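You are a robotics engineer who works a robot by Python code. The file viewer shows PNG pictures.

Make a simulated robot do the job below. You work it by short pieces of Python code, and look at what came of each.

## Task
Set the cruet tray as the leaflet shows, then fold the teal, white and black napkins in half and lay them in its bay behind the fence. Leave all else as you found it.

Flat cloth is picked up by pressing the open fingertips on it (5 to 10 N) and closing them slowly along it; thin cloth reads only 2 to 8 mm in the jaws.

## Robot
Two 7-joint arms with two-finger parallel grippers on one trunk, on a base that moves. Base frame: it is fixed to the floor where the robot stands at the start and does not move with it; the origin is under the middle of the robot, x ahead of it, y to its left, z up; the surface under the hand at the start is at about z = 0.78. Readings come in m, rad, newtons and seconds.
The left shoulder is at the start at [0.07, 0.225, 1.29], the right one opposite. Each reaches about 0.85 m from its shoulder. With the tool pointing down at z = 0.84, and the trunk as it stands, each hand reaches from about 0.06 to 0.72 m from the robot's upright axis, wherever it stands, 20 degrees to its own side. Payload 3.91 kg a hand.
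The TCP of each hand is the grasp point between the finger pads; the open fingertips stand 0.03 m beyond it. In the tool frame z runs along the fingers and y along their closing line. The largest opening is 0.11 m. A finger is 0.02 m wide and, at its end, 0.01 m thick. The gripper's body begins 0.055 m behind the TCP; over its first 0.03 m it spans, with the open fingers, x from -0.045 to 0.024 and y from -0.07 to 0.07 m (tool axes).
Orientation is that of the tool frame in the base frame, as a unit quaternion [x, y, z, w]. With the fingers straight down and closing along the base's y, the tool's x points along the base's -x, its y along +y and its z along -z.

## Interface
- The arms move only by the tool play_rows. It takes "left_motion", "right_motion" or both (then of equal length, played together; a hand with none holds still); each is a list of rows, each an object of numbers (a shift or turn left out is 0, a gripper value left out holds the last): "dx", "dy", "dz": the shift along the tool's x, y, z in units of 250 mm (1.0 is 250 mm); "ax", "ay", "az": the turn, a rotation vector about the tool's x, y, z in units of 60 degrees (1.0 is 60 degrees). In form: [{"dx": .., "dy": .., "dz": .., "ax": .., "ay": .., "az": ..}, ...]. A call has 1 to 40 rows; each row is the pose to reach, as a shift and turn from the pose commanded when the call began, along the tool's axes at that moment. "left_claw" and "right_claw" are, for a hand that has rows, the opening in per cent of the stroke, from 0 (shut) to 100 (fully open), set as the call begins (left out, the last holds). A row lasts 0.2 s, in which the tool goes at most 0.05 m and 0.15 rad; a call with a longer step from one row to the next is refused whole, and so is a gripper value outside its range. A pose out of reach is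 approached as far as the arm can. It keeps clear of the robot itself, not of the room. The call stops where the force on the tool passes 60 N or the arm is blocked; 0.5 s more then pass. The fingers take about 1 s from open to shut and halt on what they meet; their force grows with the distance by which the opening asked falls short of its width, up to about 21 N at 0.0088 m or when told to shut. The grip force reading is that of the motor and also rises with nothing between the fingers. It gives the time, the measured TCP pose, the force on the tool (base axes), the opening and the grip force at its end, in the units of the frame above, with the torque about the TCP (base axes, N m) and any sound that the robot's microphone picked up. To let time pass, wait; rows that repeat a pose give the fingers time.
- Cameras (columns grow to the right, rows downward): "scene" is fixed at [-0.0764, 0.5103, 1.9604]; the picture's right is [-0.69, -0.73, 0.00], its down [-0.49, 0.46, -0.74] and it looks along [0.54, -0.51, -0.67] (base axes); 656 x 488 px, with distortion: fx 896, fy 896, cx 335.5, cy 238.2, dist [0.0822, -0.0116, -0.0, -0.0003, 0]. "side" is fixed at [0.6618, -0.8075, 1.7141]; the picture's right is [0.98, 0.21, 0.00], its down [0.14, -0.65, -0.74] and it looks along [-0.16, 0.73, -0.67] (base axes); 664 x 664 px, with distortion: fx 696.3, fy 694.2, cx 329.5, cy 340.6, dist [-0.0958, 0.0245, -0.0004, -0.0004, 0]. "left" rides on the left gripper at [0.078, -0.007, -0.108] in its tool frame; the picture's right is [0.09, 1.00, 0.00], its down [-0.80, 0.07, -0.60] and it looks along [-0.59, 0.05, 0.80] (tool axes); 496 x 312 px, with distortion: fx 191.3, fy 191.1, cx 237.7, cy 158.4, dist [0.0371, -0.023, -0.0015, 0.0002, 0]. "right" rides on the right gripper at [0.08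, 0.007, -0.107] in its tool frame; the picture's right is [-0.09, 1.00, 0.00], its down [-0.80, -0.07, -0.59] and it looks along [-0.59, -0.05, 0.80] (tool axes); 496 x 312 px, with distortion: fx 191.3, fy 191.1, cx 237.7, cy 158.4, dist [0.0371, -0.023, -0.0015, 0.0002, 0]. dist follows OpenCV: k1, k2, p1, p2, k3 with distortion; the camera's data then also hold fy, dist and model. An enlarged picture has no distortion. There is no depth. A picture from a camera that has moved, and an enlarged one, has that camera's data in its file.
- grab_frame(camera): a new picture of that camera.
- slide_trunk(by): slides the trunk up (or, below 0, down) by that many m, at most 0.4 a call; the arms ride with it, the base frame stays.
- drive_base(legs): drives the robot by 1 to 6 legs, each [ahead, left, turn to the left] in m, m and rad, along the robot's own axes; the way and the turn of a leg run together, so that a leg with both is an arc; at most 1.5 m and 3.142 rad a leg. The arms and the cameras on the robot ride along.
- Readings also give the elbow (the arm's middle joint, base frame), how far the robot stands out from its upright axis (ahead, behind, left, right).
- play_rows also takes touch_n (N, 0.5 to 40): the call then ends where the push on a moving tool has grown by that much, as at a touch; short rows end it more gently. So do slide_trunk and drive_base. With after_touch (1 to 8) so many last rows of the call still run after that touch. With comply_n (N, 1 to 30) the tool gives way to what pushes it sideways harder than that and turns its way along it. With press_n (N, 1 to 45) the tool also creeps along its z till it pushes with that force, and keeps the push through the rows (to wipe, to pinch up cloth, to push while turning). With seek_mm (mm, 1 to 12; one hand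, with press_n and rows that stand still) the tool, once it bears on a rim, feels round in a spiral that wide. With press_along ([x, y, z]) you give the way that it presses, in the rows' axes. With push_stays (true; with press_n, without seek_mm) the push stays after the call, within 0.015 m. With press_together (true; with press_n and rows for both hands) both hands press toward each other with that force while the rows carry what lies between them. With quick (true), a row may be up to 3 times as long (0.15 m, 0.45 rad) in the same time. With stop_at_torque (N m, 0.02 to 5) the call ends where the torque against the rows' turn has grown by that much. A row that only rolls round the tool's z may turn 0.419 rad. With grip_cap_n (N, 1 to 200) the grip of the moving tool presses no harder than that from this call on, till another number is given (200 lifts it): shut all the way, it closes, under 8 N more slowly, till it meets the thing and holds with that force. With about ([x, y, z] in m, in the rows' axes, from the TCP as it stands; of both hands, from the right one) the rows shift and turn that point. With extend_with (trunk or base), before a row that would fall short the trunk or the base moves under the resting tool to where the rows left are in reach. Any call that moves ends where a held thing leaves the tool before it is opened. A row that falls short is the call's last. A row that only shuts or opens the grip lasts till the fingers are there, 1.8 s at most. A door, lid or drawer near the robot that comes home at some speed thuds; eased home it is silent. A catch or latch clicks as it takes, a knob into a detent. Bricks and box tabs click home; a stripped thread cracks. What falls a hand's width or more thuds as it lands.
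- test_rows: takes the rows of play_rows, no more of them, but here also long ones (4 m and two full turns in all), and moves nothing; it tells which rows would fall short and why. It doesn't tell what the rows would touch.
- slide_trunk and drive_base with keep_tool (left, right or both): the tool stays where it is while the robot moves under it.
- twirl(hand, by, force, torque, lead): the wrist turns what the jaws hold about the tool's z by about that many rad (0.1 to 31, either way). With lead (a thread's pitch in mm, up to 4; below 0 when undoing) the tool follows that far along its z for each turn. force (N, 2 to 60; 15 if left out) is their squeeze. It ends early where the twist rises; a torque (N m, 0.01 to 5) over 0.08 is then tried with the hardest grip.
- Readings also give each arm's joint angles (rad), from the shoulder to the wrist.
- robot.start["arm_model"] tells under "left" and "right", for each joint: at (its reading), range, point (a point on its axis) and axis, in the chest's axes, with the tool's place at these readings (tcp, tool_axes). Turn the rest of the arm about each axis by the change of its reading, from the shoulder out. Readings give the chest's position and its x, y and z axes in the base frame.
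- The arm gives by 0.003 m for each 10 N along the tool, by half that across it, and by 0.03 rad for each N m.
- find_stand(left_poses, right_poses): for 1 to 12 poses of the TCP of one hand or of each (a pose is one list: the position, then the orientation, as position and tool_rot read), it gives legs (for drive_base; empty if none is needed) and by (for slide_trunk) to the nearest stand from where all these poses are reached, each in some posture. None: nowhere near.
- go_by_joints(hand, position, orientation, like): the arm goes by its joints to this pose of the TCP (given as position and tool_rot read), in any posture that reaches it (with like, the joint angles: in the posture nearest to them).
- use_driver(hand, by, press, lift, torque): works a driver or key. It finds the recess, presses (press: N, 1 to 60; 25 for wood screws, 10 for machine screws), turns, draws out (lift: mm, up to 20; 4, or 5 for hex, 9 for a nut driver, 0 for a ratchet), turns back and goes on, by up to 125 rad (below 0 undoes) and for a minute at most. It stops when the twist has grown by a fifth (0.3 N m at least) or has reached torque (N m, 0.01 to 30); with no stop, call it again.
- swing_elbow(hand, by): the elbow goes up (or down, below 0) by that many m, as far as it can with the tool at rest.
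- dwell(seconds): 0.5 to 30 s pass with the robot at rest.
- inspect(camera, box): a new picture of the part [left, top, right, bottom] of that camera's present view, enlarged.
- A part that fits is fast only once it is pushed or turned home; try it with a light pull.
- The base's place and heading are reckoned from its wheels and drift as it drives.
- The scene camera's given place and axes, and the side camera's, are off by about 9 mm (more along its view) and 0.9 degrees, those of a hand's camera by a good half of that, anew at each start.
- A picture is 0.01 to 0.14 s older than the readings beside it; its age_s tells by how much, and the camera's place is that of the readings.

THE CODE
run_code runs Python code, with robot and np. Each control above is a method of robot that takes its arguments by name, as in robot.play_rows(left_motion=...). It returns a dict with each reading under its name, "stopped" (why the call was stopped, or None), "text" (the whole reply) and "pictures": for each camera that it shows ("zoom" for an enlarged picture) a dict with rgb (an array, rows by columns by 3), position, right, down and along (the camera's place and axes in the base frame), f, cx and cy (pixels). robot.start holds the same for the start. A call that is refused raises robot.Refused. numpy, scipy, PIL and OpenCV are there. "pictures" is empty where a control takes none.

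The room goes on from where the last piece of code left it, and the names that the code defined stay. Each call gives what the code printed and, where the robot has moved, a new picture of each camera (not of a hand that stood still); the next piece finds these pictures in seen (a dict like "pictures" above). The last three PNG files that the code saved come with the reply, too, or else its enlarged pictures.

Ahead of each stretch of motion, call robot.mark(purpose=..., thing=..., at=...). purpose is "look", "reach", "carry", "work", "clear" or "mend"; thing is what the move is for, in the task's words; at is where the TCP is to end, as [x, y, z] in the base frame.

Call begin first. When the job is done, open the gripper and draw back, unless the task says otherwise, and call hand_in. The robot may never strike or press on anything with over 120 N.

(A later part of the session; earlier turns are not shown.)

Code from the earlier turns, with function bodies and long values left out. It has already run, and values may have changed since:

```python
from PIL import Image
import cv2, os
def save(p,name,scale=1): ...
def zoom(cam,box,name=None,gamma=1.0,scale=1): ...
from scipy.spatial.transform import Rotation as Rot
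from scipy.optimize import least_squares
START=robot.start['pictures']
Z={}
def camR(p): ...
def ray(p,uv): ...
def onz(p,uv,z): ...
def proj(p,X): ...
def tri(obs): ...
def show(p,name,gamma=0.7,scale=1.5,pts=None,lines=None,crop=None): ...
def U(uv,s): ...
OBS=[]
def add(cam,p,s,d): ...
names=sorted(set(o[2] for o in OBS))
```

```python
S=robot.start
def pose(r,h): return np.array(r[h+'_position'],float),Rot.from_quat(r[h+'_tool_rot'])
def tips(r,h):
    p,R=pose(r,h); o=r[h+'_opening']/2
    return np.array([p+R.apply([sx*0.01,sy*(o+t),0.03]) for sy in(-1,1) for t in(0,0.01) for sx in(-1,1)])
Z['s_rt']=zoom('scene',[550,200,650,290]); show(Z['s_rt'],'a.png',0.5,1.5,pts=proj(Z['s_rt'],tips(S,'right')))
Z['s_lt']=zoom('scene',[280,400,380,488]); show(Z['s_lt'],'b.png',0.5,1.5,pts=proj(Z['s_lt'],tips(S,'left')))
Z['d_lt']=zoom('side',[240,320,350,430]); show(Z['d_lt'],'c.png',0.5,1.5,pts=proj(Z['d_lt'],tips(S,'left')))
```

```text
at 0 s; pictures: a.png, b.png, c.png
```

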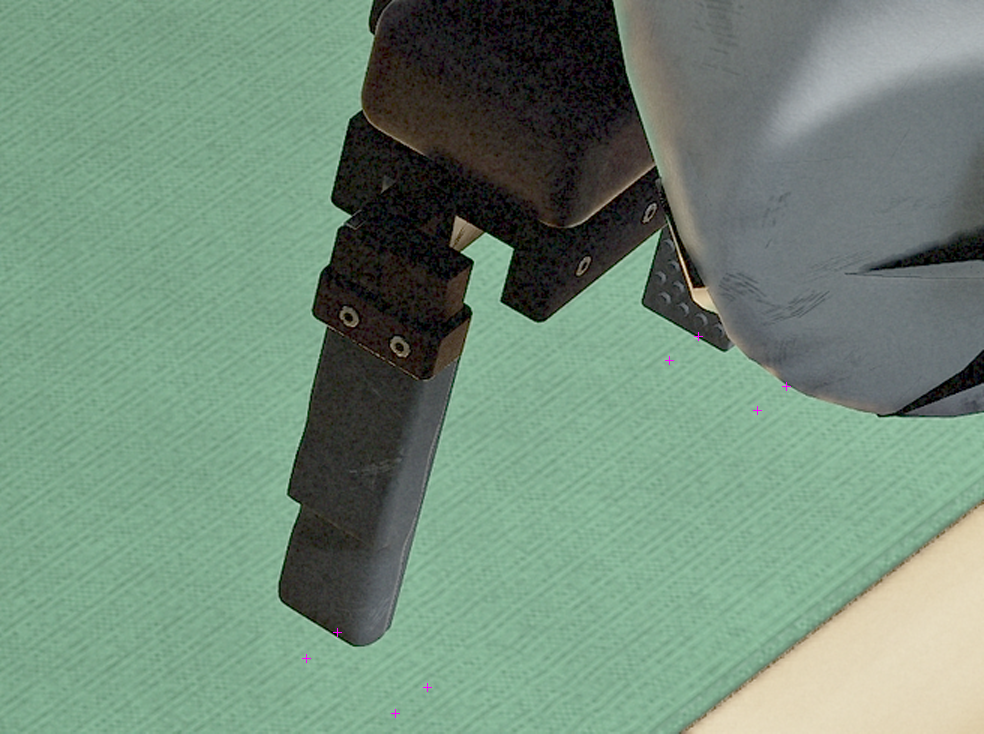

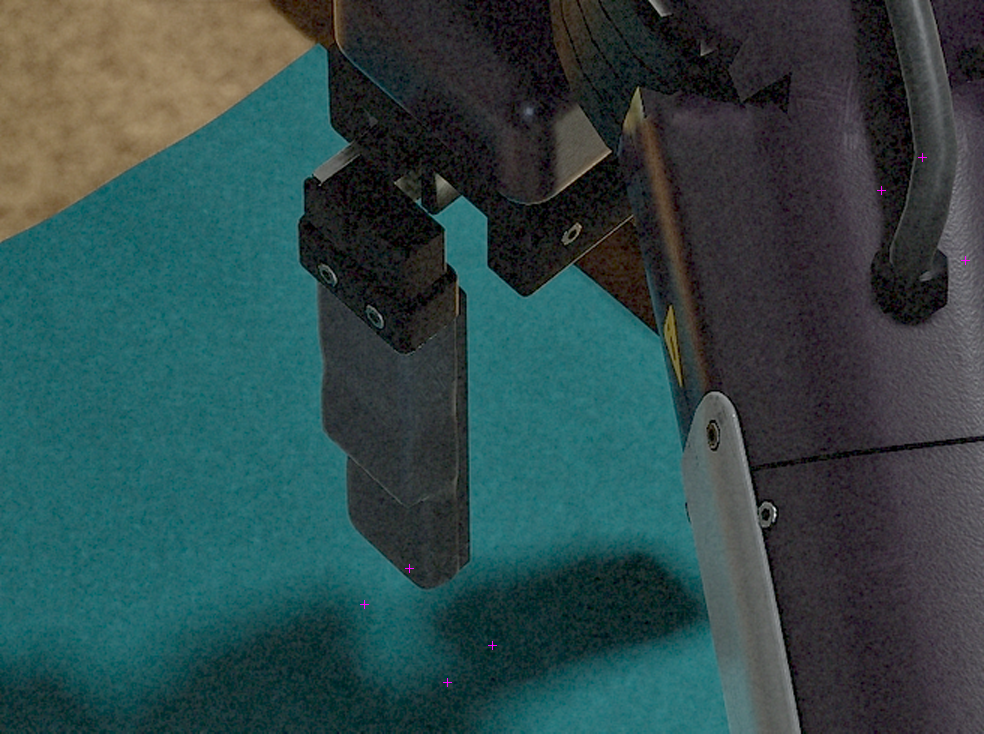

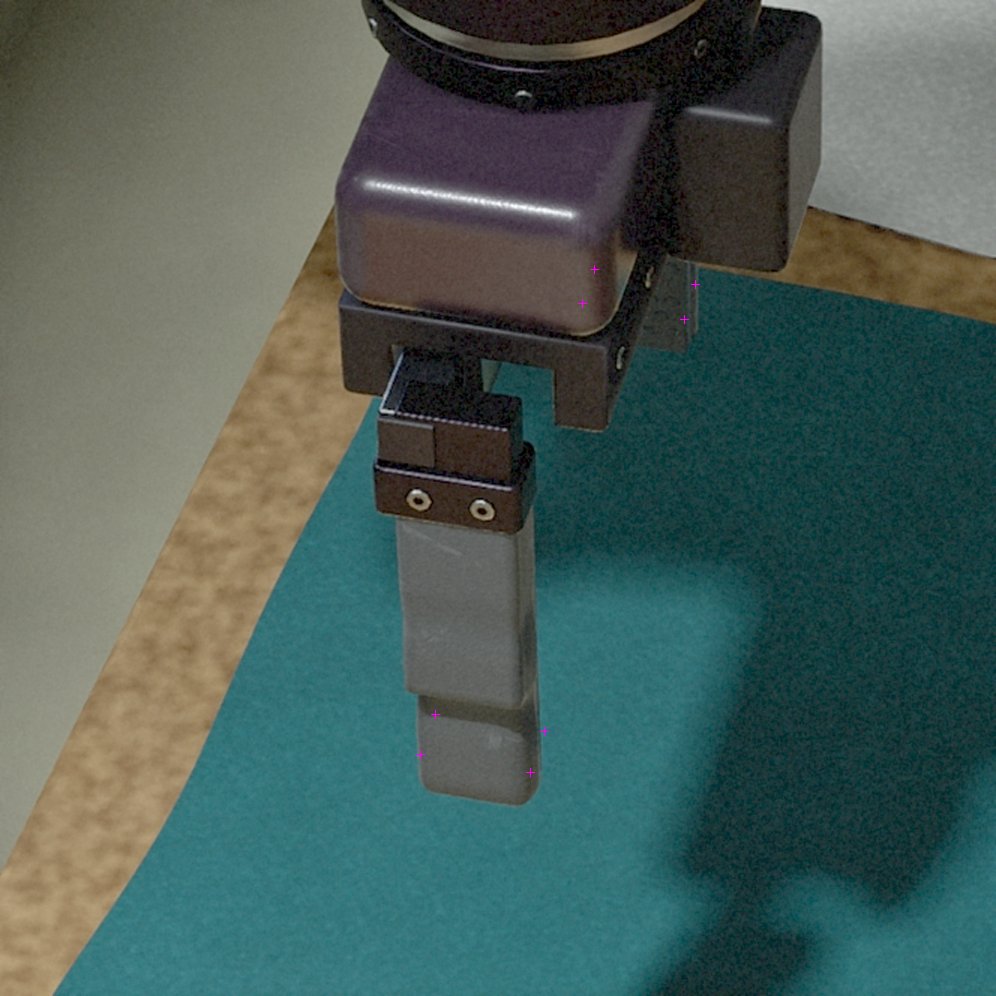

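```python
Z['d_rt']=zoom('side',[40,554,150,664]); show(Z['d_rt'],'a.png',0.5,1.5,pts=proj(Z['d_rt'],tips(S,'right')))
Z['l_t']=zoom('left',[120,90,380,230]); show(Z['l_t'],'b.png',0.5,2.5,pts=proj(Z['l_t'],tips(S,'left')))
Z['r_t']=zoom('right',[120,80,380,220]); show(Z['r_t'],'c.png',0.5,2.5,pts=proj(Z['r_t'],tips(S,'right')))
```

```text
at 0 s; pictures: a.png, b.png, c.png
```

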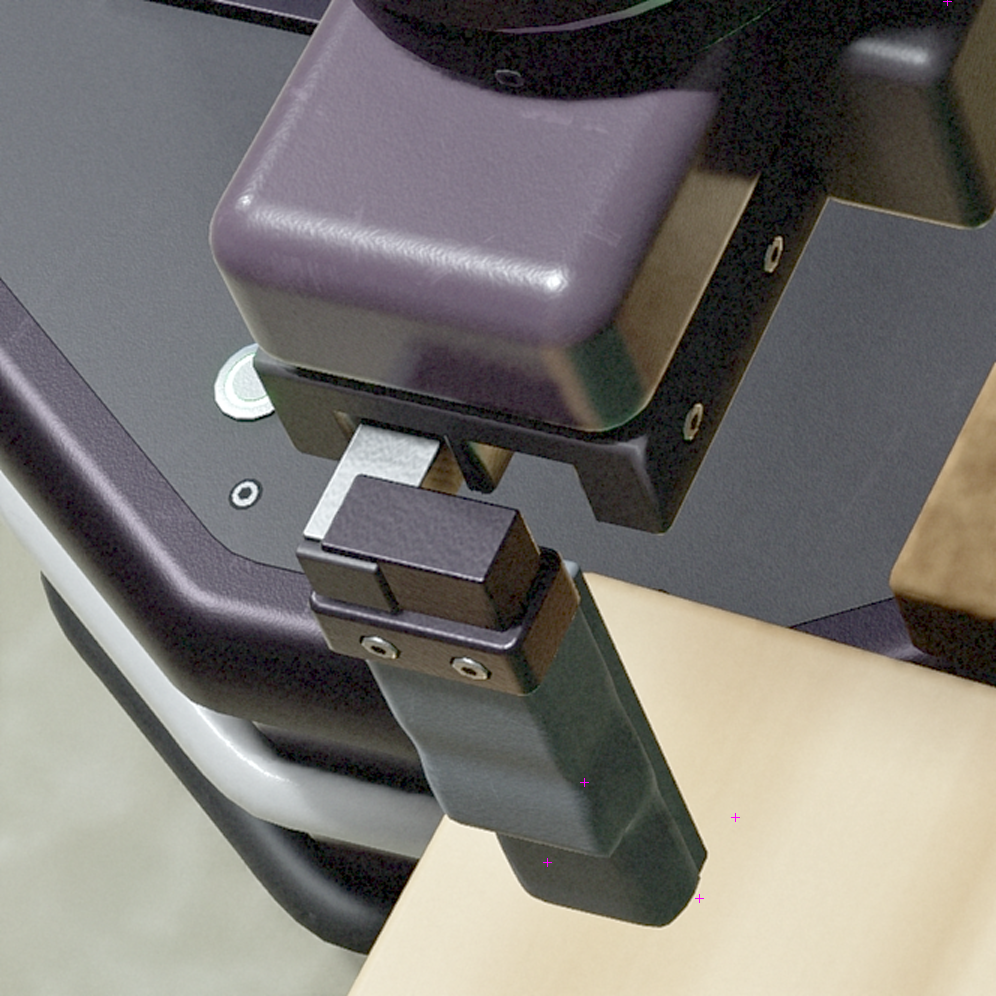

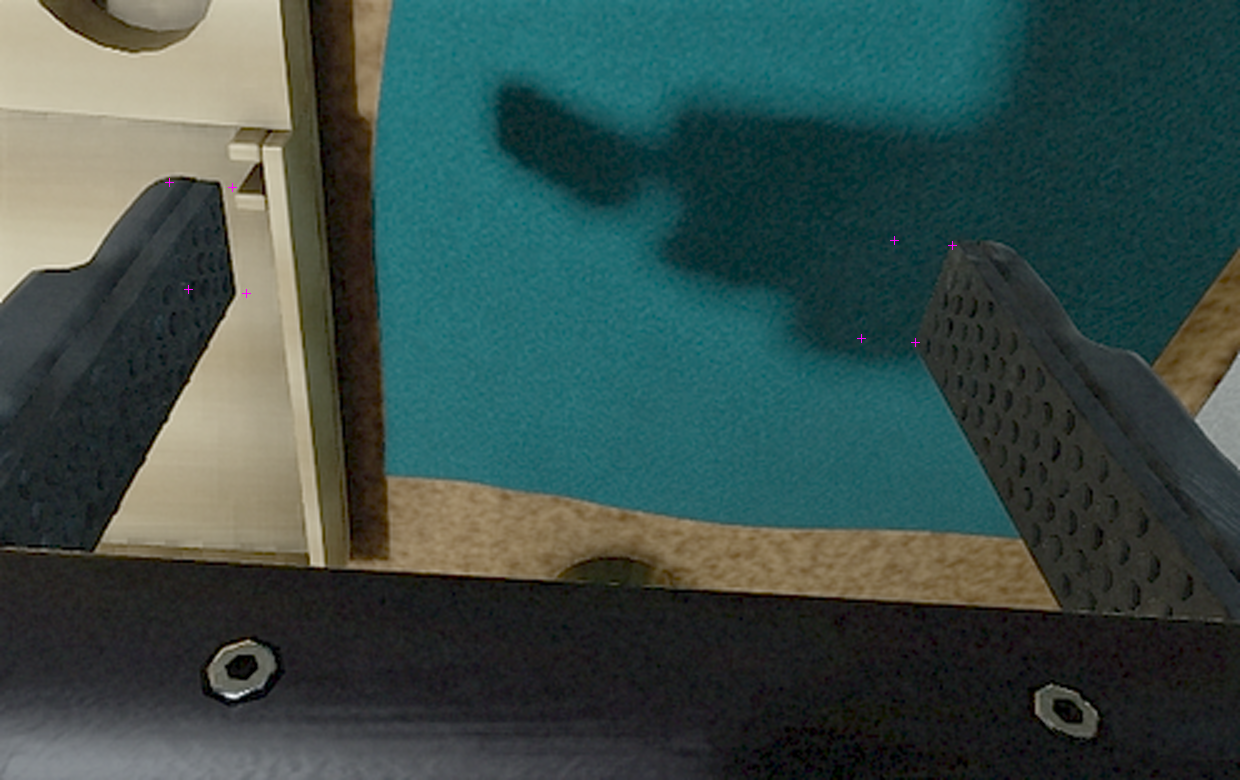

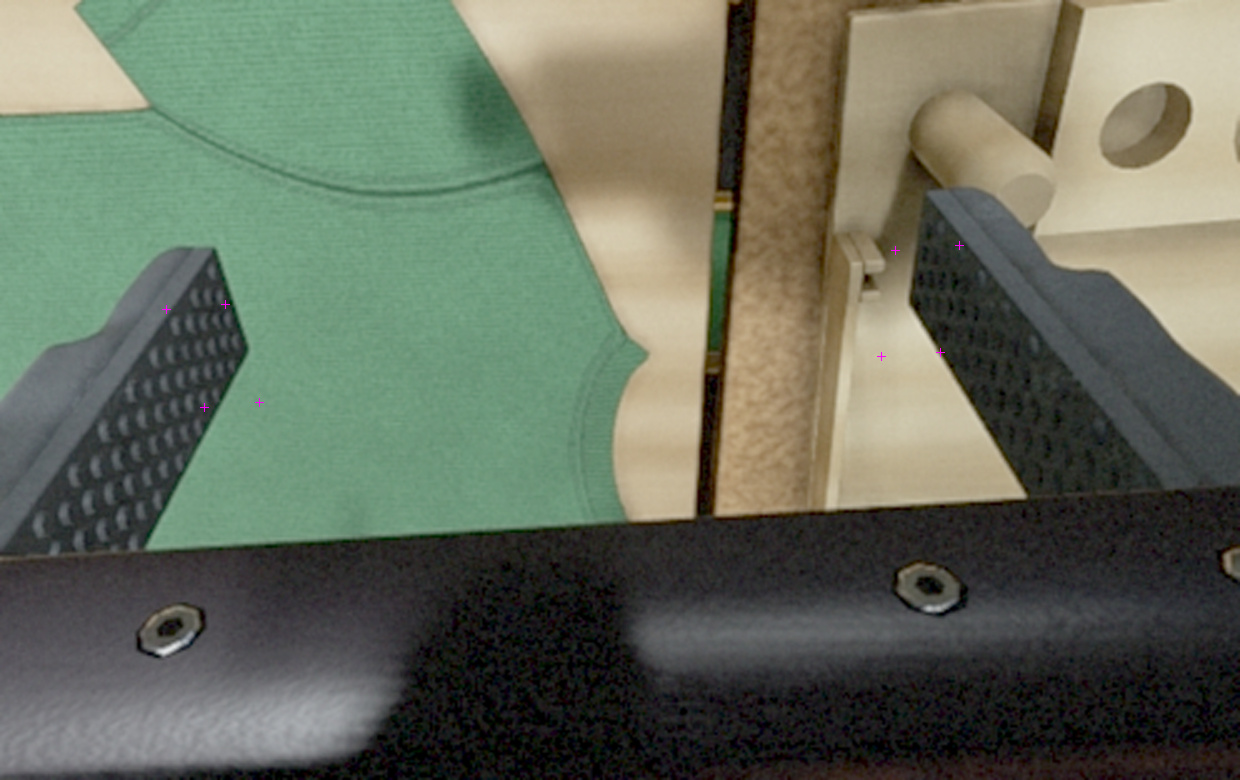

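```python
TOBS=[] # (cam,pic,(p,R),opening,key,uv)
def addt(cam,p,s,r,h,d):
    for k,v in d.items(): TOBS.append((cam,p,pose(r,h),r[h+'_opening'],k,U(v,s)))
addt('left',Z['l_t'],2.5,S,'left',{('tip',1,-1):(220,183),('tip',-1,-1):(236,295),('tip',1,1):(954,245),('tip',-1,1):(917,345),('ri',1,-1):(241,669),('ri',1,1):(1066,711)})
addt('left',START['left'],1,S,'left',{('ro',1,-1):(94,215),('ro',1,1):(410,231)})
addt('right',Z['r_t'],2.5,S,'right',{('tip',1,-1):(214,249),('tip',-1,-1):(248,350),('tip',1,1):(929,191),('tip',-1,1):(910,302),('ri',1,-1):(171,629),('ri',1,1):(929,587)})
addt('right',START['right'],1,S,'right',{('ro',1,-1):(94,204),('ro',1,1):(384,188)})
addt('scene',Z['s_rt'],1.5,S,'right',{('fs',-1,1):(349,316),('fs',1,1):(399,346),('ro',1,1):(583,266),('ri',1,1):(650,212),('tip',-1,-1):(642,302),('tip',1,-1):(727,352)})
addt('scene',Z['s_lt'],1.5,S,'left',{('fs',-1,1):(328,274),('fs',1,1):(374,317),('ro',1,1):(571,234),('tip',1,1):(469,560)})
addt('side',Z['d_lt'],1.5,S,'left',{('fs',1,-1):(418,499),('fs',-1,-1):(482,510),('ro',-1,-1):(621,358),('ri',-1,-1):(649,278),('tip',-1,1):(686,351)})
addt('side',Z['d_rt'],1.5,S,'right',{('fs',1,-1):(378,647),('fs',-1,-1):(469,668),('ro',-1,-1):(693,421),('ri',-1,-1):(773,255),('tip',-1,-1):(707,855)})
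CAMS=['scene','side','left','right']
CORR={c:np.zeros(6) for c in CAMS}
def cor(cam,p,c=None):
    c=CORR[cam] if c is None else c
    R=camR(p); q=dict(p)
    q['position']=p['position']+c[:3]@R
    Rn=Rot.from_rotvec(c[3:]).as_matrix().T@R
    q['right'],q['down'],q['along']=Rn
    return q
G0=np.array([0.01,0.0,0.03, 0.024,0.027,0.052,-0.06, 0.006,0.022,-0.04, 0.78])
GS=np.array([0.0005,0.0005,0.0005, 0.003,0.01,0.01,0.01, 0.003,0.01,0.01, 0.004])
def local(key,o,g):
    k,sx,sy=key
    if k=='tip': return np.array([sx*g[0],sy*(o/2+g[1]),g[2]])
    if k=='ri': return np.array([sx*g[3],sy*g[4],g[6]])
    if k=='ro': return np.array([sx*g[3],sy*g[5],g[6]])
    if k=='fs': return np.array([sx*g[7],sy*(o/2+g[8]),g[9]])
ONTABLE={'teal_fl','teal_nr','white_fl','white_fr','black_nr'}
LEVEL=[['B_nl','B_nr','B_fr','h1','h2','h3','h4'],['W_fl','W_nl','W_fr']]
PT={}
def BA(verbose=True):
    global G
    names=sorted(set(o[2] for o in OBS))
    for n in names:
        if n not in PT:
            ob=[(cor(o[0],o[1]),o[3]) for o in OBS if o[2]==n]
            PT[n]=tri(ob)[0] if max(np.linalg.norm(a[0]['position']-ob[0][0]['position']) for a in ob)>0.05 else onz(ob[0][0],ob[0][1],0.8)
    x0=np.r_[np.concatenate([CORR[c] for c in CAMS]),G0,np.concatenate([PT[n] for n in names])]
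    def f(x,rep=False):
        C={c:x[6*i:6*i+6] for i,c in enumerate(CAMS)}; g=x[24:24+len(G0)]
        P=dict(zip(names,x[24+len(G0):].reshape(-1,3))); r=[]; cache={}
        def cc(cam,p):
            if id(p) not in cache: cache[id(p)]=cor(cam,p,C[cam])
            return cache[id(p)]
        for cam,p,n,uv in OBS:
            q=cc(cam,p); d=np.linalg.norm(P[n]-q['position'])
            s=np.hypot(0.8,(0.0005 if cam in('left','right') else 0.0003)*p['f']/d)
            e=(proj(q,P[n])[0]-uv); r+=list(e/s)
            if rep and np.linalg.norm(e/s)>2: print('  big',cam,n,e,s)
        for cam,p,(tp,R),o,key,uv in TOBS:
            q=cc(cam,p); X=tp+R.apply(local(key,o,g)); d=np.linalg.norm(X-q['position'])
            s=np.hypot(0.8,(0.0002 if cam in('left','right') else 0.0008)*p['f']/d)
            e=(proj(q,X)[0]-uv); r+=list(e/s)
            if rep and np.linalg.norm(e/s)>2: print('  bigT',cam,key,e,s)
        for c in CAMS:
            k=1 if c in('scene','side') else 0.6
            r+=list(C[c]/(k*np.array([.009,.009,.018,.015,.015,.015])))
        r+=list((g-G0)/GS)
        for n in names:
            if n in ONTABLE: r.append((P[n][2]-g[10]-0.001)/0.001)
            r+=list((P[n]-PT[n])/1.0)
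        for L in LEVEL:
            zz=np.array([P[n][2] for n in L if n in P]); r+=list((zz-zz.mean())/0.0004)
        return np.array(r)
    res=least_squares(f,x0,loss='soft_l1',f_scale=2,x_scale=0.01)
    x=res.x
    for i,c in enumerate(CAMS): CORR[c]=x[6*i:6*i+6]
    G=x[24:24+len(G0)]
    PT.update(zip(names,x[24+len(G0):].reshape(-1,3)))
    if verbose:
        f(x,True); print('cost',res.cost,len(res.fun)); print(CORR); print(G)
BA()
for n in PT: print(n,PT[n])
```

```text
cost 21.393989672456605 314
{'scene': array([ 0.005 ,  0.0036, -0.0127, -0.0056, -0.0018, -0.0008]), 'side': array([ 0.0002,  0.0031,  0.0021,  0.0081, -0.001 , -0.0052]), 'left': array([-0.0038, -0.0012,  0.0142,  0.0053,  0.0004, -0.0006]), 'right': array([-0.0016,  0.0082,  0.0072,  0.0005,  0.0027, -0.0042])}
[ 0.0095  0.0007  0.03    0.0232  0.025   0.0456 -0.0632  0.0055  0.0166 -0.0485  0.7779]
B_fr [ 0.4619 -0.3226  0.8087]
B_nl [ 0.3812 -0.0837  0.8086]
B_nr [ 0.383  -0.3235  0.8086]
T_nr [ 0.3838 -0.393   0.7892]
W_fl [ 0.6297 -0.0816  0.8186]
W_fr [ 0.632  -0.3906  0.8186]
W_nl [ 0.4603 -0.0838  0.8187]
black_nr [0.6447 0.2055 0.7789]
bstop [ 0.8523 -0.2797  0.8047]
fence_r [ 0.7233 -0.1441  0.8256]
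gcup [0.6512 0.018  0.8288]
h1 [ 0.4232 -0.2932  0.8087]
h2 [ 0.4221 -0.2363  0.8088]
h3 [ 0.4221 -0.1752  0.8086]
h4 [ 0.4213 -0.118   0.8086]
post [ 0.4239 -0.3546  0.8607]
rbot [ 0.8031 -0.2201  0.8638]
ring2 [ 0.862  -0.1445  0.7983]
rstop [ 0.7084 -0.1789  0.8042]
stand_nr [ 0.711  -0.0709  0.7852]
teal_fl [0.6069 0.1808 0.7789]
teal_nr [ 0.3431 -0.054   0.7789]
white_fl [0.6243 0.4504 0.7787]
white_fr [0.6041 0.2024 0.7789]
at 0 s; pictures: none, as the robot has not moved
```

```python
SC=cor('scene',START['scene']); SD=cor('side',START['side'])
def C(k): return cor({'s':'scene','d':'side','l':'left','r':'right'}[k[0]],Z[k])
print('shelf fr top',tri([(SC,(359,151)),(C('d_b'),U((375,216),1.5))]))
print('shelf fr bot',tri([(SC,(359,159)),(C('d_b'),U((369,255),1.5))]))
print('shelf fl top',tri([(SC,(74,303)),(C('d_c'),U((950,5),1.5))]))
print('shelf2 fl top',tri([(SC,(475,128)),(C('d_tray'),U((785,616),1.5))]))
print('leaflet br',tri([(SC,(341,162)),(C('d_b'),U((410,108),1.5))]))
print('leaflet tl',tri([(SC,(0,62)),(SD,(654,80))]))
print('table back edge',onz(C('d_b'),U((818,500),1.5),0.778),onz(C('s_c'),U((678,38),1.5),0.778),onz(SC,(0,404),0.778))
print('table front',onz(SD,(142,622),0.778),onz(SD,(280,340),0.778),'left edge',onz(SD,(490,294),0.778),onz(SD,(335,268),0.778))
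print('black',onz(SC,(70,390),0.779),onz(SC,(0,424),0.779),onz(SC,(148,487),0.779),onz(C('d_c'),U((740,249),1.5),0.779))
print('teal',[onz(C('l1'),U(u,2),0.779) for u in [(737,99),(117,487)]],'white',onz(C('l1'),U((808,99),2),0.779))
Z['s_sh']=zoom('scene',[0,190,160,320]); show(Z['s_sh'],'a.png',0.5,1.5)
Z['s_sh2']=zoom('scene',[320,20,520,170]); show(Z['s_sh2'],'b.png',0.5,1.5)
Z['d_base']=zoom('side',[0,380,280,660]); show(Z['d_base'],'c.png',0.5,1.5)
```

```text
shelf fr top (array([ 0.7114, -0.2871,  1.1184]), [0.0003, 0.0003])
shelf fr bot (array([ 0.7118, -0.2877,  1.1023]), [0.0001, 0.0001])
shelf fl top (array([0.7343, 0.2093, 1.1161]), [0.0016, 0.0016])
shelf2 fl top (array([ 0.6274, -0.4661,  1.1185]), [0.0004, 0.0004])
leaflet br (array([ 0.7153, -0.2473,  1.1182]), [0.0037, 0.0037])
leaflet tl (array([0.8876, 0.1558, 1.3822]), [0.0001, 0.0001])
table back edge [ 0.9201 -0.0962  0.778 ] [ 0.8987 -0.4463  0.778 ] [0.9429 0.2912 0.778 ]
table front [ 0.3095 -0.4209  0.778 ] [0.3389 0.202  0.778 ] left edge [0.7485 0.4518 0.778 ] [0.3948 0.4714 0.778 ]
black [0.8895 0.1961 0.779 ] [0.9062 0.31   0.779 ] [0.65   0.2068 0.779 ] [0.6522 0.4525 0.779 ]
teal [array([0.3558, 0.1956, 0.779 ]), array([ 0.5958, -0.0668,  0.779 ])] white [0.3532 0.2251 0.779 ]
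at 0 s; pictures: a.png, b.png, c.png
```

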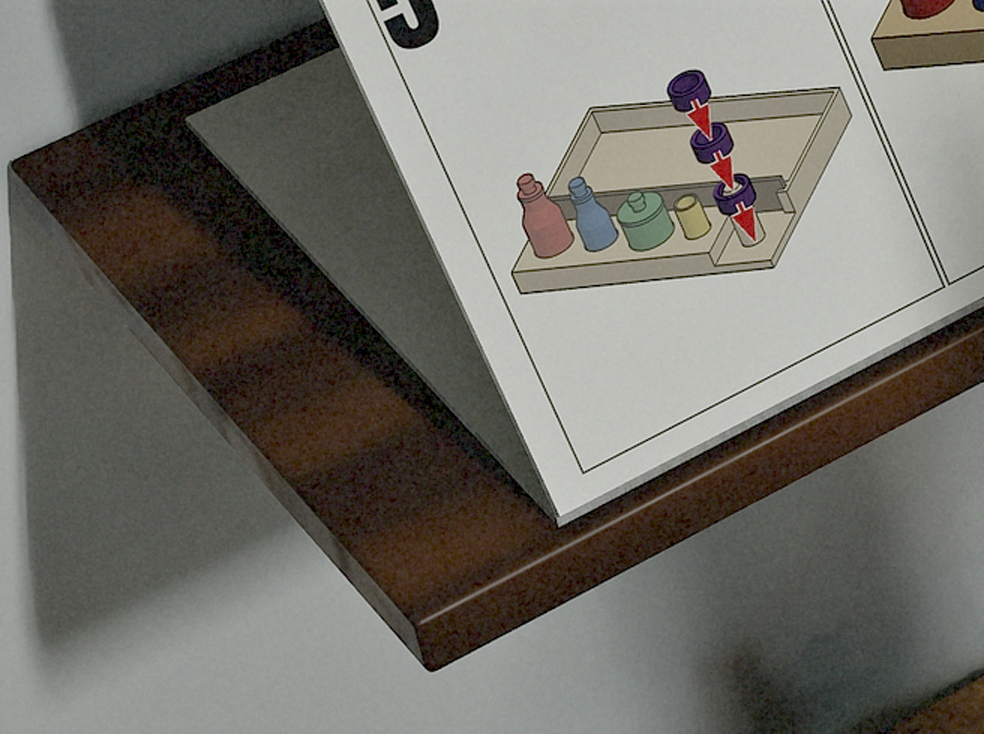

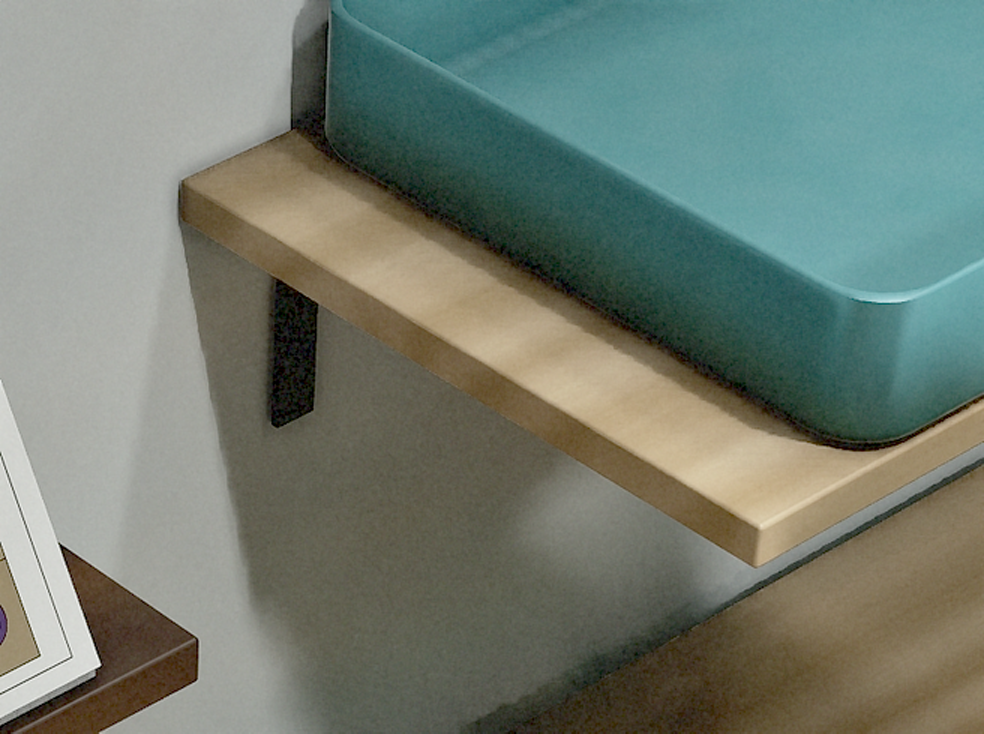

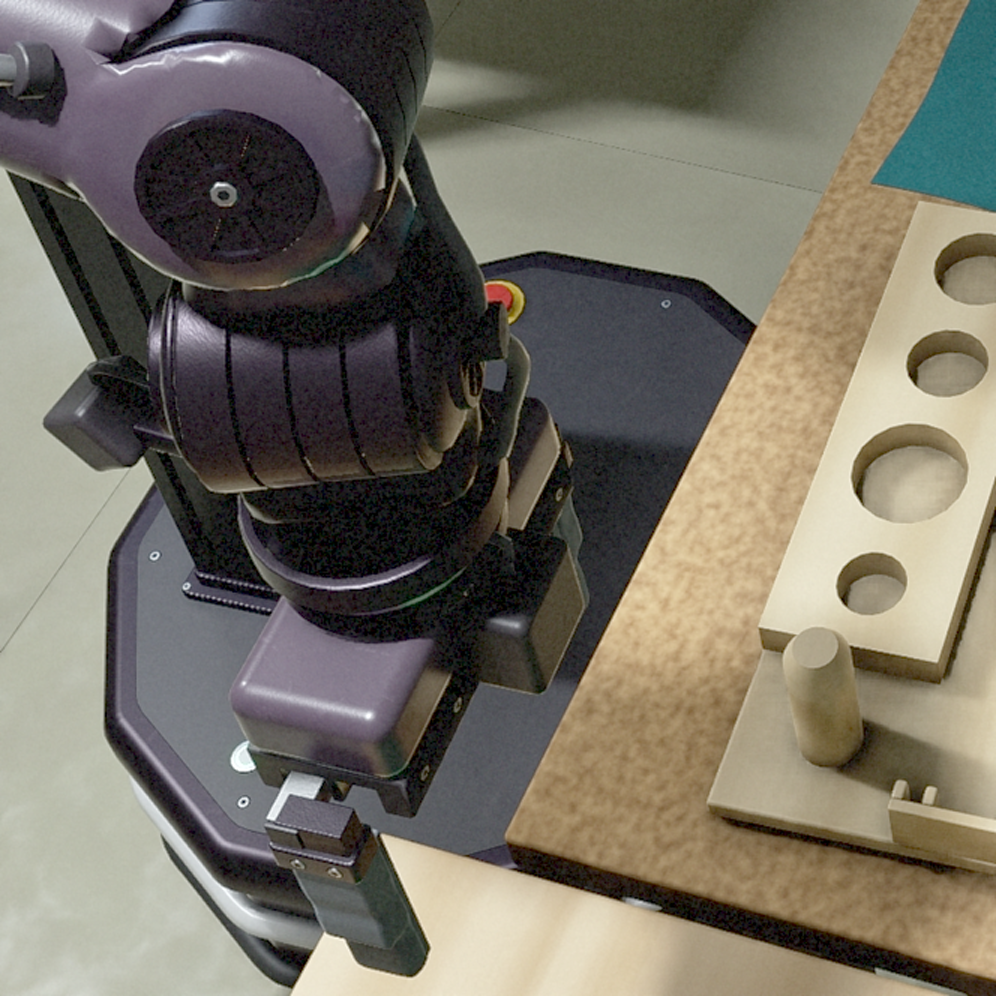

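```python
from scipy.ndimage import map_coordinates, gaussian_filter
ZT=0.778
def circ(c,r,n=72,R=None):
    t=np.linspace(0,2*np.pi,n+1); d=np.c_[r*np.cos(t),r*np.sin(t),0*t]
    if R is not None: d=R.apply(d)
    return np.array(c)+d
def look(cam,X,half=0.05):
    g=robot.grab_frame(camera=cam)['pictures'][cam]; q=cor(cam,g)
    uv=proj(q,np.array(X,float))[0]; h=half*q['f']/np.linalg.norm(q['position']-X)
    H,W=g['rgb'].shape[:2]
    b=[max(0,uv[0]-h),max(0,uv[1]-h),min(W,uv[0]+h),min(H,uv[1]+h)]
    p=zoom(cam,b); q=cor(cam,p); q['raw']=p; q['cam']=cam; return q
def edgepts(q,P3,w=5,sig=1.0):
    im=gaussian_filter(np.sqrt(np.asarray(q['rgb'],float)),(sig,sig,0))
    uv=proj(q,P3); tg=np.gradient(uv,axis=0); nn=np.c_[tg[:,1],-tg[:,0]]; nn/=np.linalg.norm(nn,axis=1,keepdims=True)
    s=np.arange(-w,w+.01,0.25); S_=uv[:,None,:]+s[None,:,None]*nn[:,None,:]
    v=np.stack([map_coordinates(im[...,k],[S_[...,1],S_[...,0]],order=1,mode='nearest') for k in range(3)],-1)
    g=np.linalg.norm(np.gradient(v,axis=1),axis=2); i=g.argmax(1)
    return uv+s[i][:,None]*nn,nn,g.max(1)*((i>0)&(i<len(s)-1))
def fitcirc(qs,c,r,fixz=False,ws=(8,4,3),arc=None,fixr=False):
    x=np.r_[c,r].astype(float)
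    for w in ws:
        E=[edgepts(q,circ(x[:3],x[3]),w) for q in qs]
        def f(y):
            res=[]
            for q,(e,nn,g) in zip(qs,E):
                wt=np.clip(g/np.percentile(g,70),0,1)
                if arc is not None: wt=wt*arc
                res.append(((proj(q,circ(y[:3],y[3]))-e)*nn).sum(1)*wt)
            res.append([(y[2]-c[2])*(1e5 if fixz else 1),(y[3]-r)*(1e5 if fixr else 1)])
            return np.concatenate(res)
        x=least_squares(f,x,loss='cauchy',f_scale=0.7,x_scale=0.001).x
    return x
def tile(items,name,size=400,gamma=0.55,cols=3):
    ims=[]
    for q,X,half,lines in items:
        uv=proj(q,np.array(X,float))[0]; h=half*q['f']/np.linalg.norm(q['position']-X); s=size/(2*h)
        M=np.array([[s,0,size/2-s*uv[0]],[0,s,size/2-s*uv[1]]])
        a=(255*(np.asarray(q['rgb'])/255.)**gamma).astype(np.uint8)
        a=cv2.warpAffine(a,M,(size,size),flags=cv2.INTER_CUBIC)
        for L in lines:
            u=proj(q,np.array(L,float))*s+M[:,2]
            if len(u)==1: cv2.drawMarker(a,tuple(np.round(u[0]).astype(int).tolist()),(255,0,255),cv2.MARKER_CROSS,9,1)
            else: cv2.polylines(a,[np.round(u*16).astype(np.int32)],False,(0,255,255),1,cv2.LINE_AA,4)
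        ims.append(a)
    cols=min(cols,len(ims))
    while len(ims)%cols: ims.append(ims[0]*0)
    Image.fromarray(np.vstack([np.hstack(ims[i:i+cols]) for i in range(0,len(ims),cols)])).save(name)
O={}
items=[]
for n,r in [('h1',.016),('h2',.026),('h3',.019),('h4',.022)]:
    qs=[look(c,PT[n]) for c in('scene','side')]
    O[n]=fitcirc(qs,PT[n],r,ws=(14,6,3)); print(n,O[n])
    items+=[(q,O[n][:3],0.04,[circ(O[n][:3],O[n][3])]) for q in qs]
tile(items,'a.png',cols=4,size=300)
items=[]
for n,r in [('gcup',.024),('rbot',.011),('ring2',.0205),('rstop',.008),('bstop',.008),('post',.008)]:
    qs=[look(c,PT[n]) for c in('scene','side')]
    O[n]=fitcirc(qs,PT[n],r,ws=(6,4,3)); print(n,O[n])
    items+=[(q,O[n][:3]-[0,0,.01],0.05,[circ(O[n][:3],O[n][3])]) for q in qs]
tile(items,'b.png',cols=4,size=350)
```

```text
h1 [ 0.4232 -0.2931  0.8088  0.0152]
h2 [ 0.4227 -0.236   0.8087  0.0261]
h3 [ 0.4223 -0.1751  0.8086  0.0191]
h4 [ 0.4218 -0.1181  0.8087  0.0221]
gcup [0.6519 0.0179 0.8284 0.0249]
rbot [ 0.803  -0.22    0.8633  0.0101]
ring2 [ 0.8622 -0.1442  0.7981  0.021 ]
rstop [ 0.7084 -0.1787  0.804   0.0088]
bstop [ 0.8525 -0.2792  0.8052  0.0078]
post [ 0.4238 -0.355   0.8611  0.009 ]
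at 0 s; pictures: a.png, b.png
```

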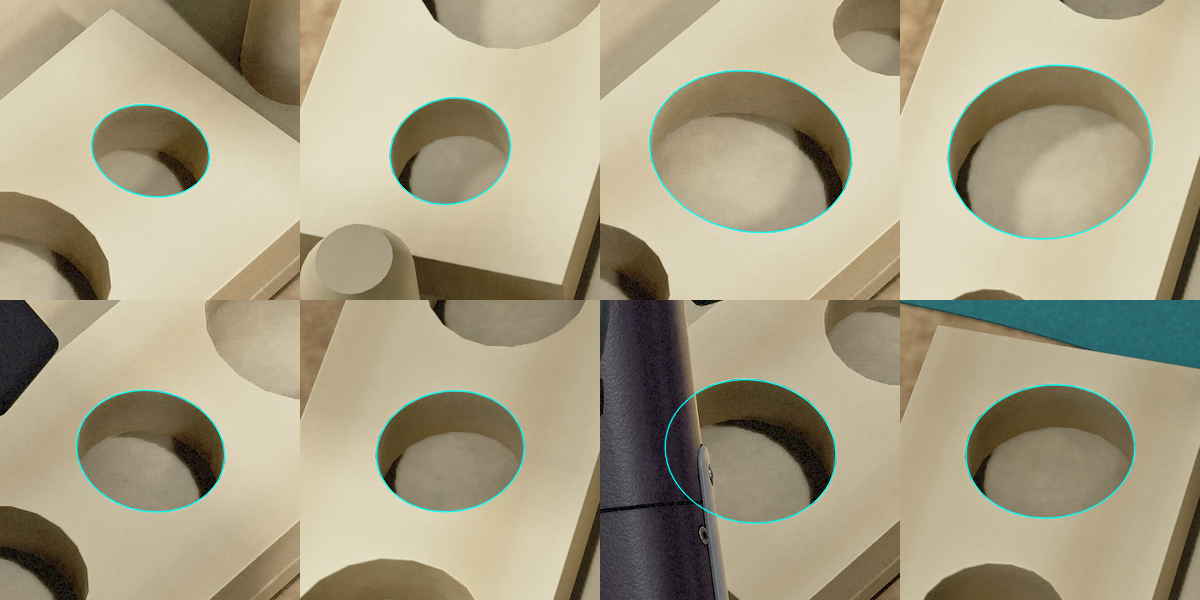

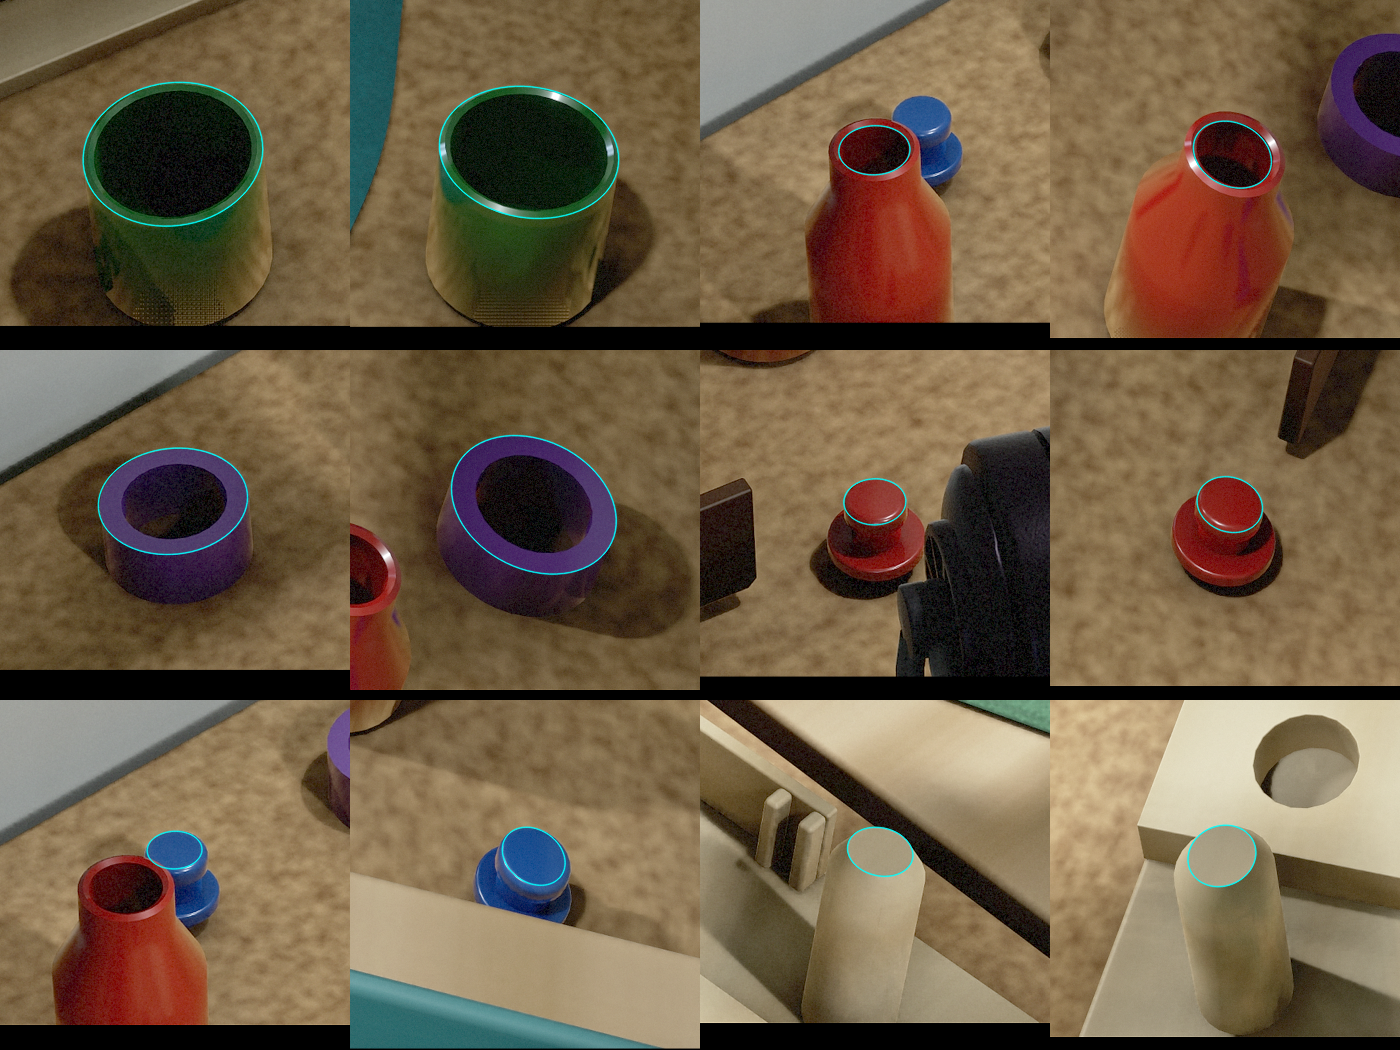

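```python
items=[]
def cyl(c,r,z0=ZT): return [circ(c,r),circ([c[0],c[1],z0],r)]
init={'ycup':(onz(C('s_b'),U((111,371),1.5),0.828),.014),'bbot':(onz(C('s_b'),U((205,198),1.5),0.853),.011),'ring1':(onz(C('s_b'),U((410,236),1.5),0.7985),.021),'ring3':(onz(C('s_c'),U((614,157),1.5),0.798),.021),'lid':(onz(C('s_c'),U((812,334),1.5),0.802),.008)}
QL={}
for n,(c,r) in init.items():
    q=look('scene',c-[0,0,.02],0.07); QL[n]=q
    O[n]=fitcirc([q],c,r,fixz=True,ws=(5,3,2)); print(n,O[n])
    rb={'bbot':0.018,'lid':0.027}.get(n,O[n][3])
    items.append((q,O[n][:3]-[0,0,.025],0.06,[circ(O[n][:3],O[n][3]),circ([*O[n][:2],ZT if n!='lid' else 0.788],rb)]))
for n,rb in [('rbot',.021),('gcup',.025),('ring2',.021)]:
    q=look('scene',O[n][:3]-[0,0,.03],0.08)
    items.append((q,O[n][:3]-[0,0,.03],0.06,[circ(O[n][:3],O[n][3]),circ([*O[n][:2],ZT],rb)]))
q=look('side',O['rbot'][:3]-[0,0,.03],0.08); items.append((q,O['rbot'][:3]-[0,0,.03],0.06,[circ([*O['rbot'][:2],ZT],.021)]))
tile(items,'a.png',cols=3,size=450)
Z['s_fl']=zoom('scene',[110,345,210,420]); show(Z['s_fl'],'b.png',0.45,1.5)
Z['s_fr']=zoom('scene',[225,305,325,380]); show(Z['s_fr'],'c.png',0.45,1.5)
```

```text
ycup [0.8511 0.1437 0.828  0.014 ]
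bbot [0.8792 0.0777 0.853  0.011 ]
ring1 [0.854  0.0081 0.7985 0.021 ]
ring3 [ 0.8476 -0.362   0.798   0.021 ]
lid [ 0.7213 -0.3454  0.802   0.009 ]
at 0 s; pictures: a.png, b.png, c.png
```

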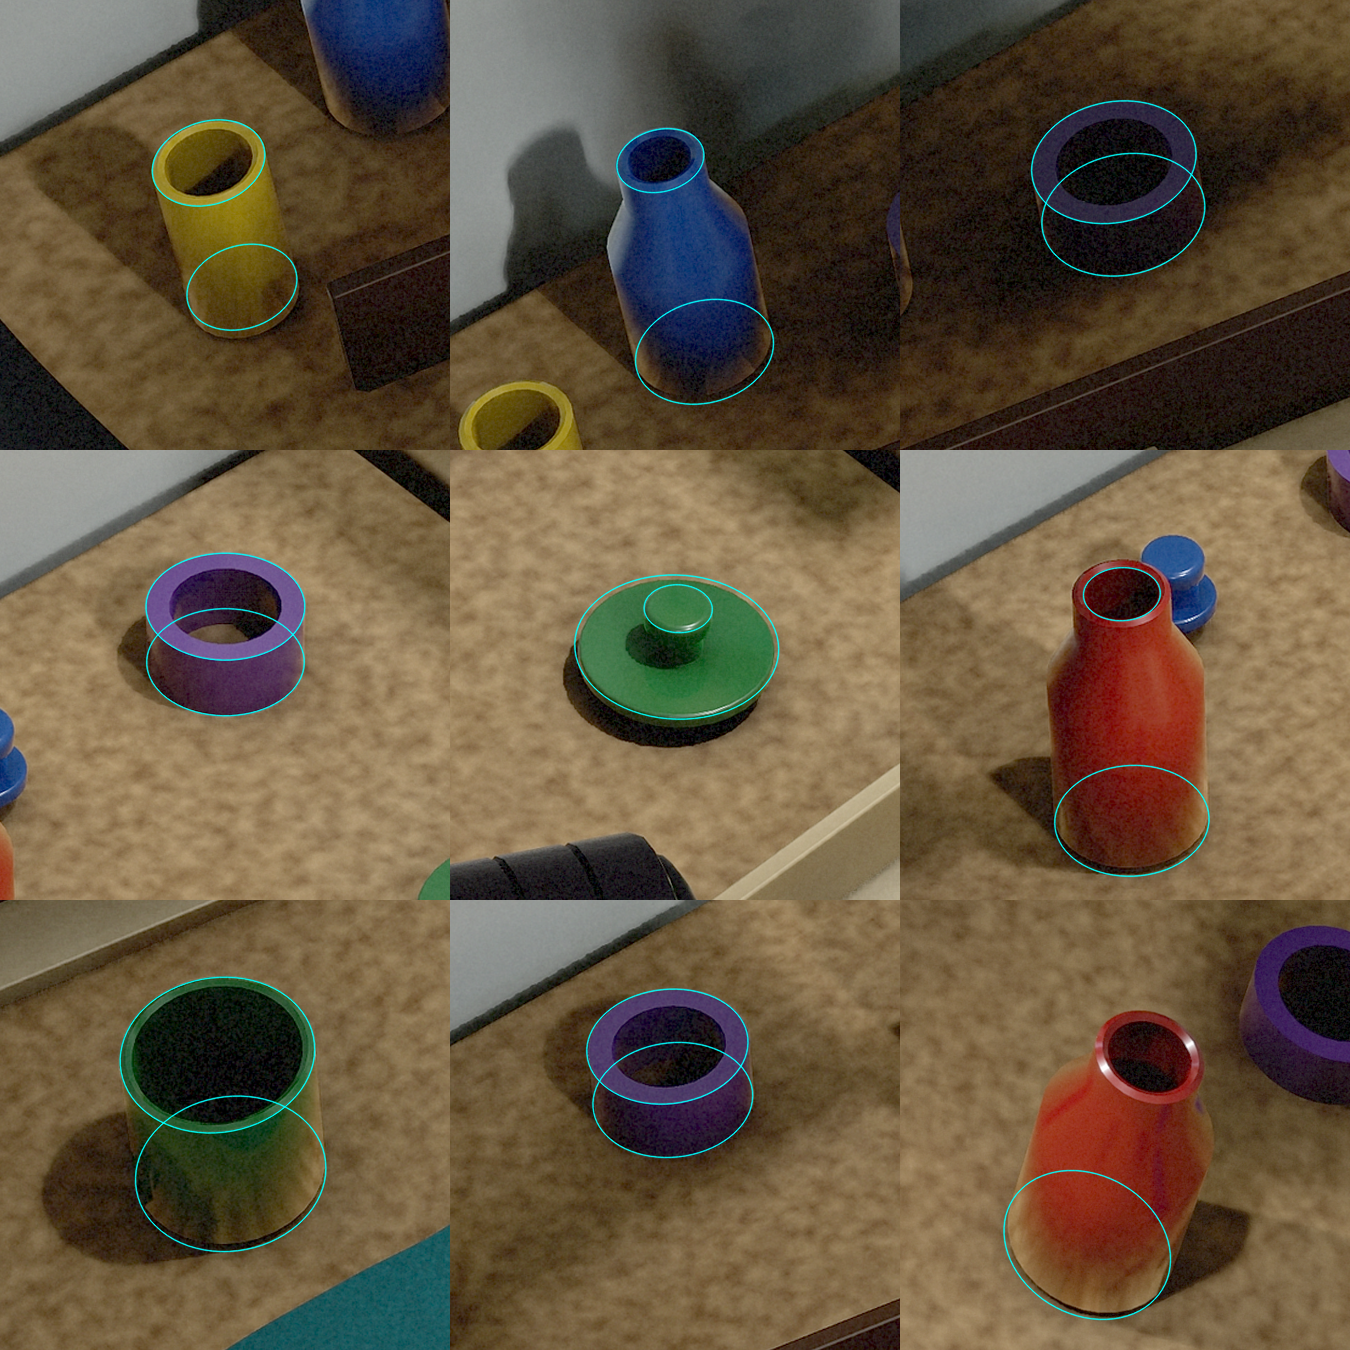

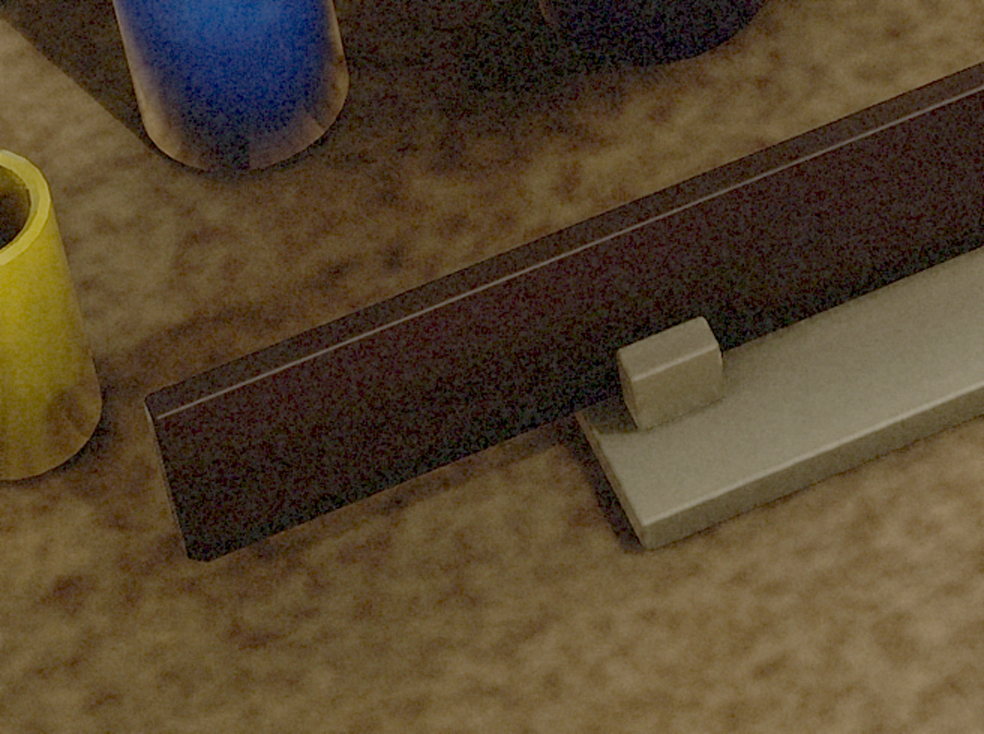

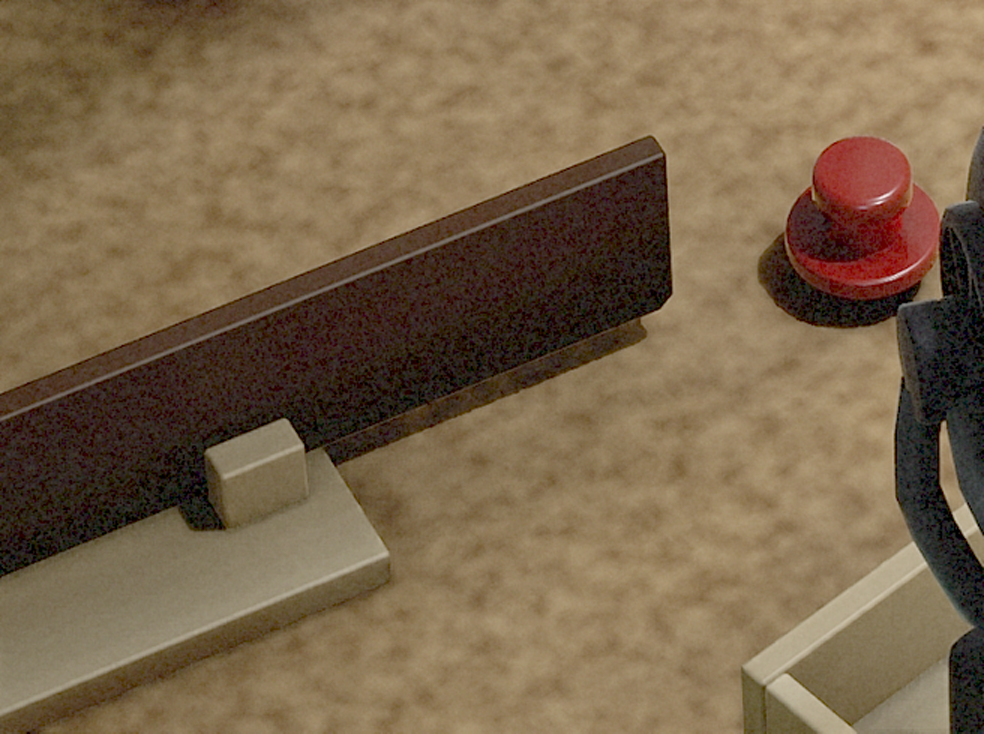

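```python
for z in (0.8256,):
    a=onz(C('s_fl'),U([(144,397),(156,420)],1.5),z); b=onz(C('s_fr'),U([(653,134),(666,154)],1.5),z)
    print(a,b); FL=a.mean(0); FR=b.mean(0)
print('len',np.linalg.norm(FL-FR),'mid',(FL+FR)/2,'ang',np.degrees(np.arctan2(*(FL-FR)[:2])))
O['ycup']=np.r_[onz(SC,proj(SC,O['ycup'][:3])[0],0.833),0.014]; O['bbot']=np.r_[onz(SC,proj(SC,O['bbot'][:3])[0],0.851),0.011]
print(O['ycup'],O['bbot'])
SL=np.array([0.470,-0.093,0.815]); SR=np.array([0.472,-0.382,0.815])
qa=look('side',SL,0.035); qb=look('side',SR,0.035); qc=look('scene',SR,0.035); qd=look('left',SL,0.04); qe=look('right',SR,0.04); qf=look('right',SL,0.04)
QS=[qa,qb,qc,qd,qe,qf]; XS=[SL,SR,SR,SL,SR,SL]
tile([(q,X,0.025,[[X]]) for q,X in zip(QS,XS)],'a.png',size=500,gamma=0.8)
```

```text
[[0.7996 0.1427 0.8256]
 [0.7943 0.1439 0.8256]] [[ 0.7254 -0.1453  0.8256]
 [ 0.7203 -0.1439  0.8256]]
len 0.2972626540136933 mid [ 0.7599 -0.0007  0.8256] ang 14.440036218110404
[0.8469 0.1454 0.833  0.014 ] [0.8808 0.0769 0.851  0.011 ]
at 0 s; pictures: a.png
```

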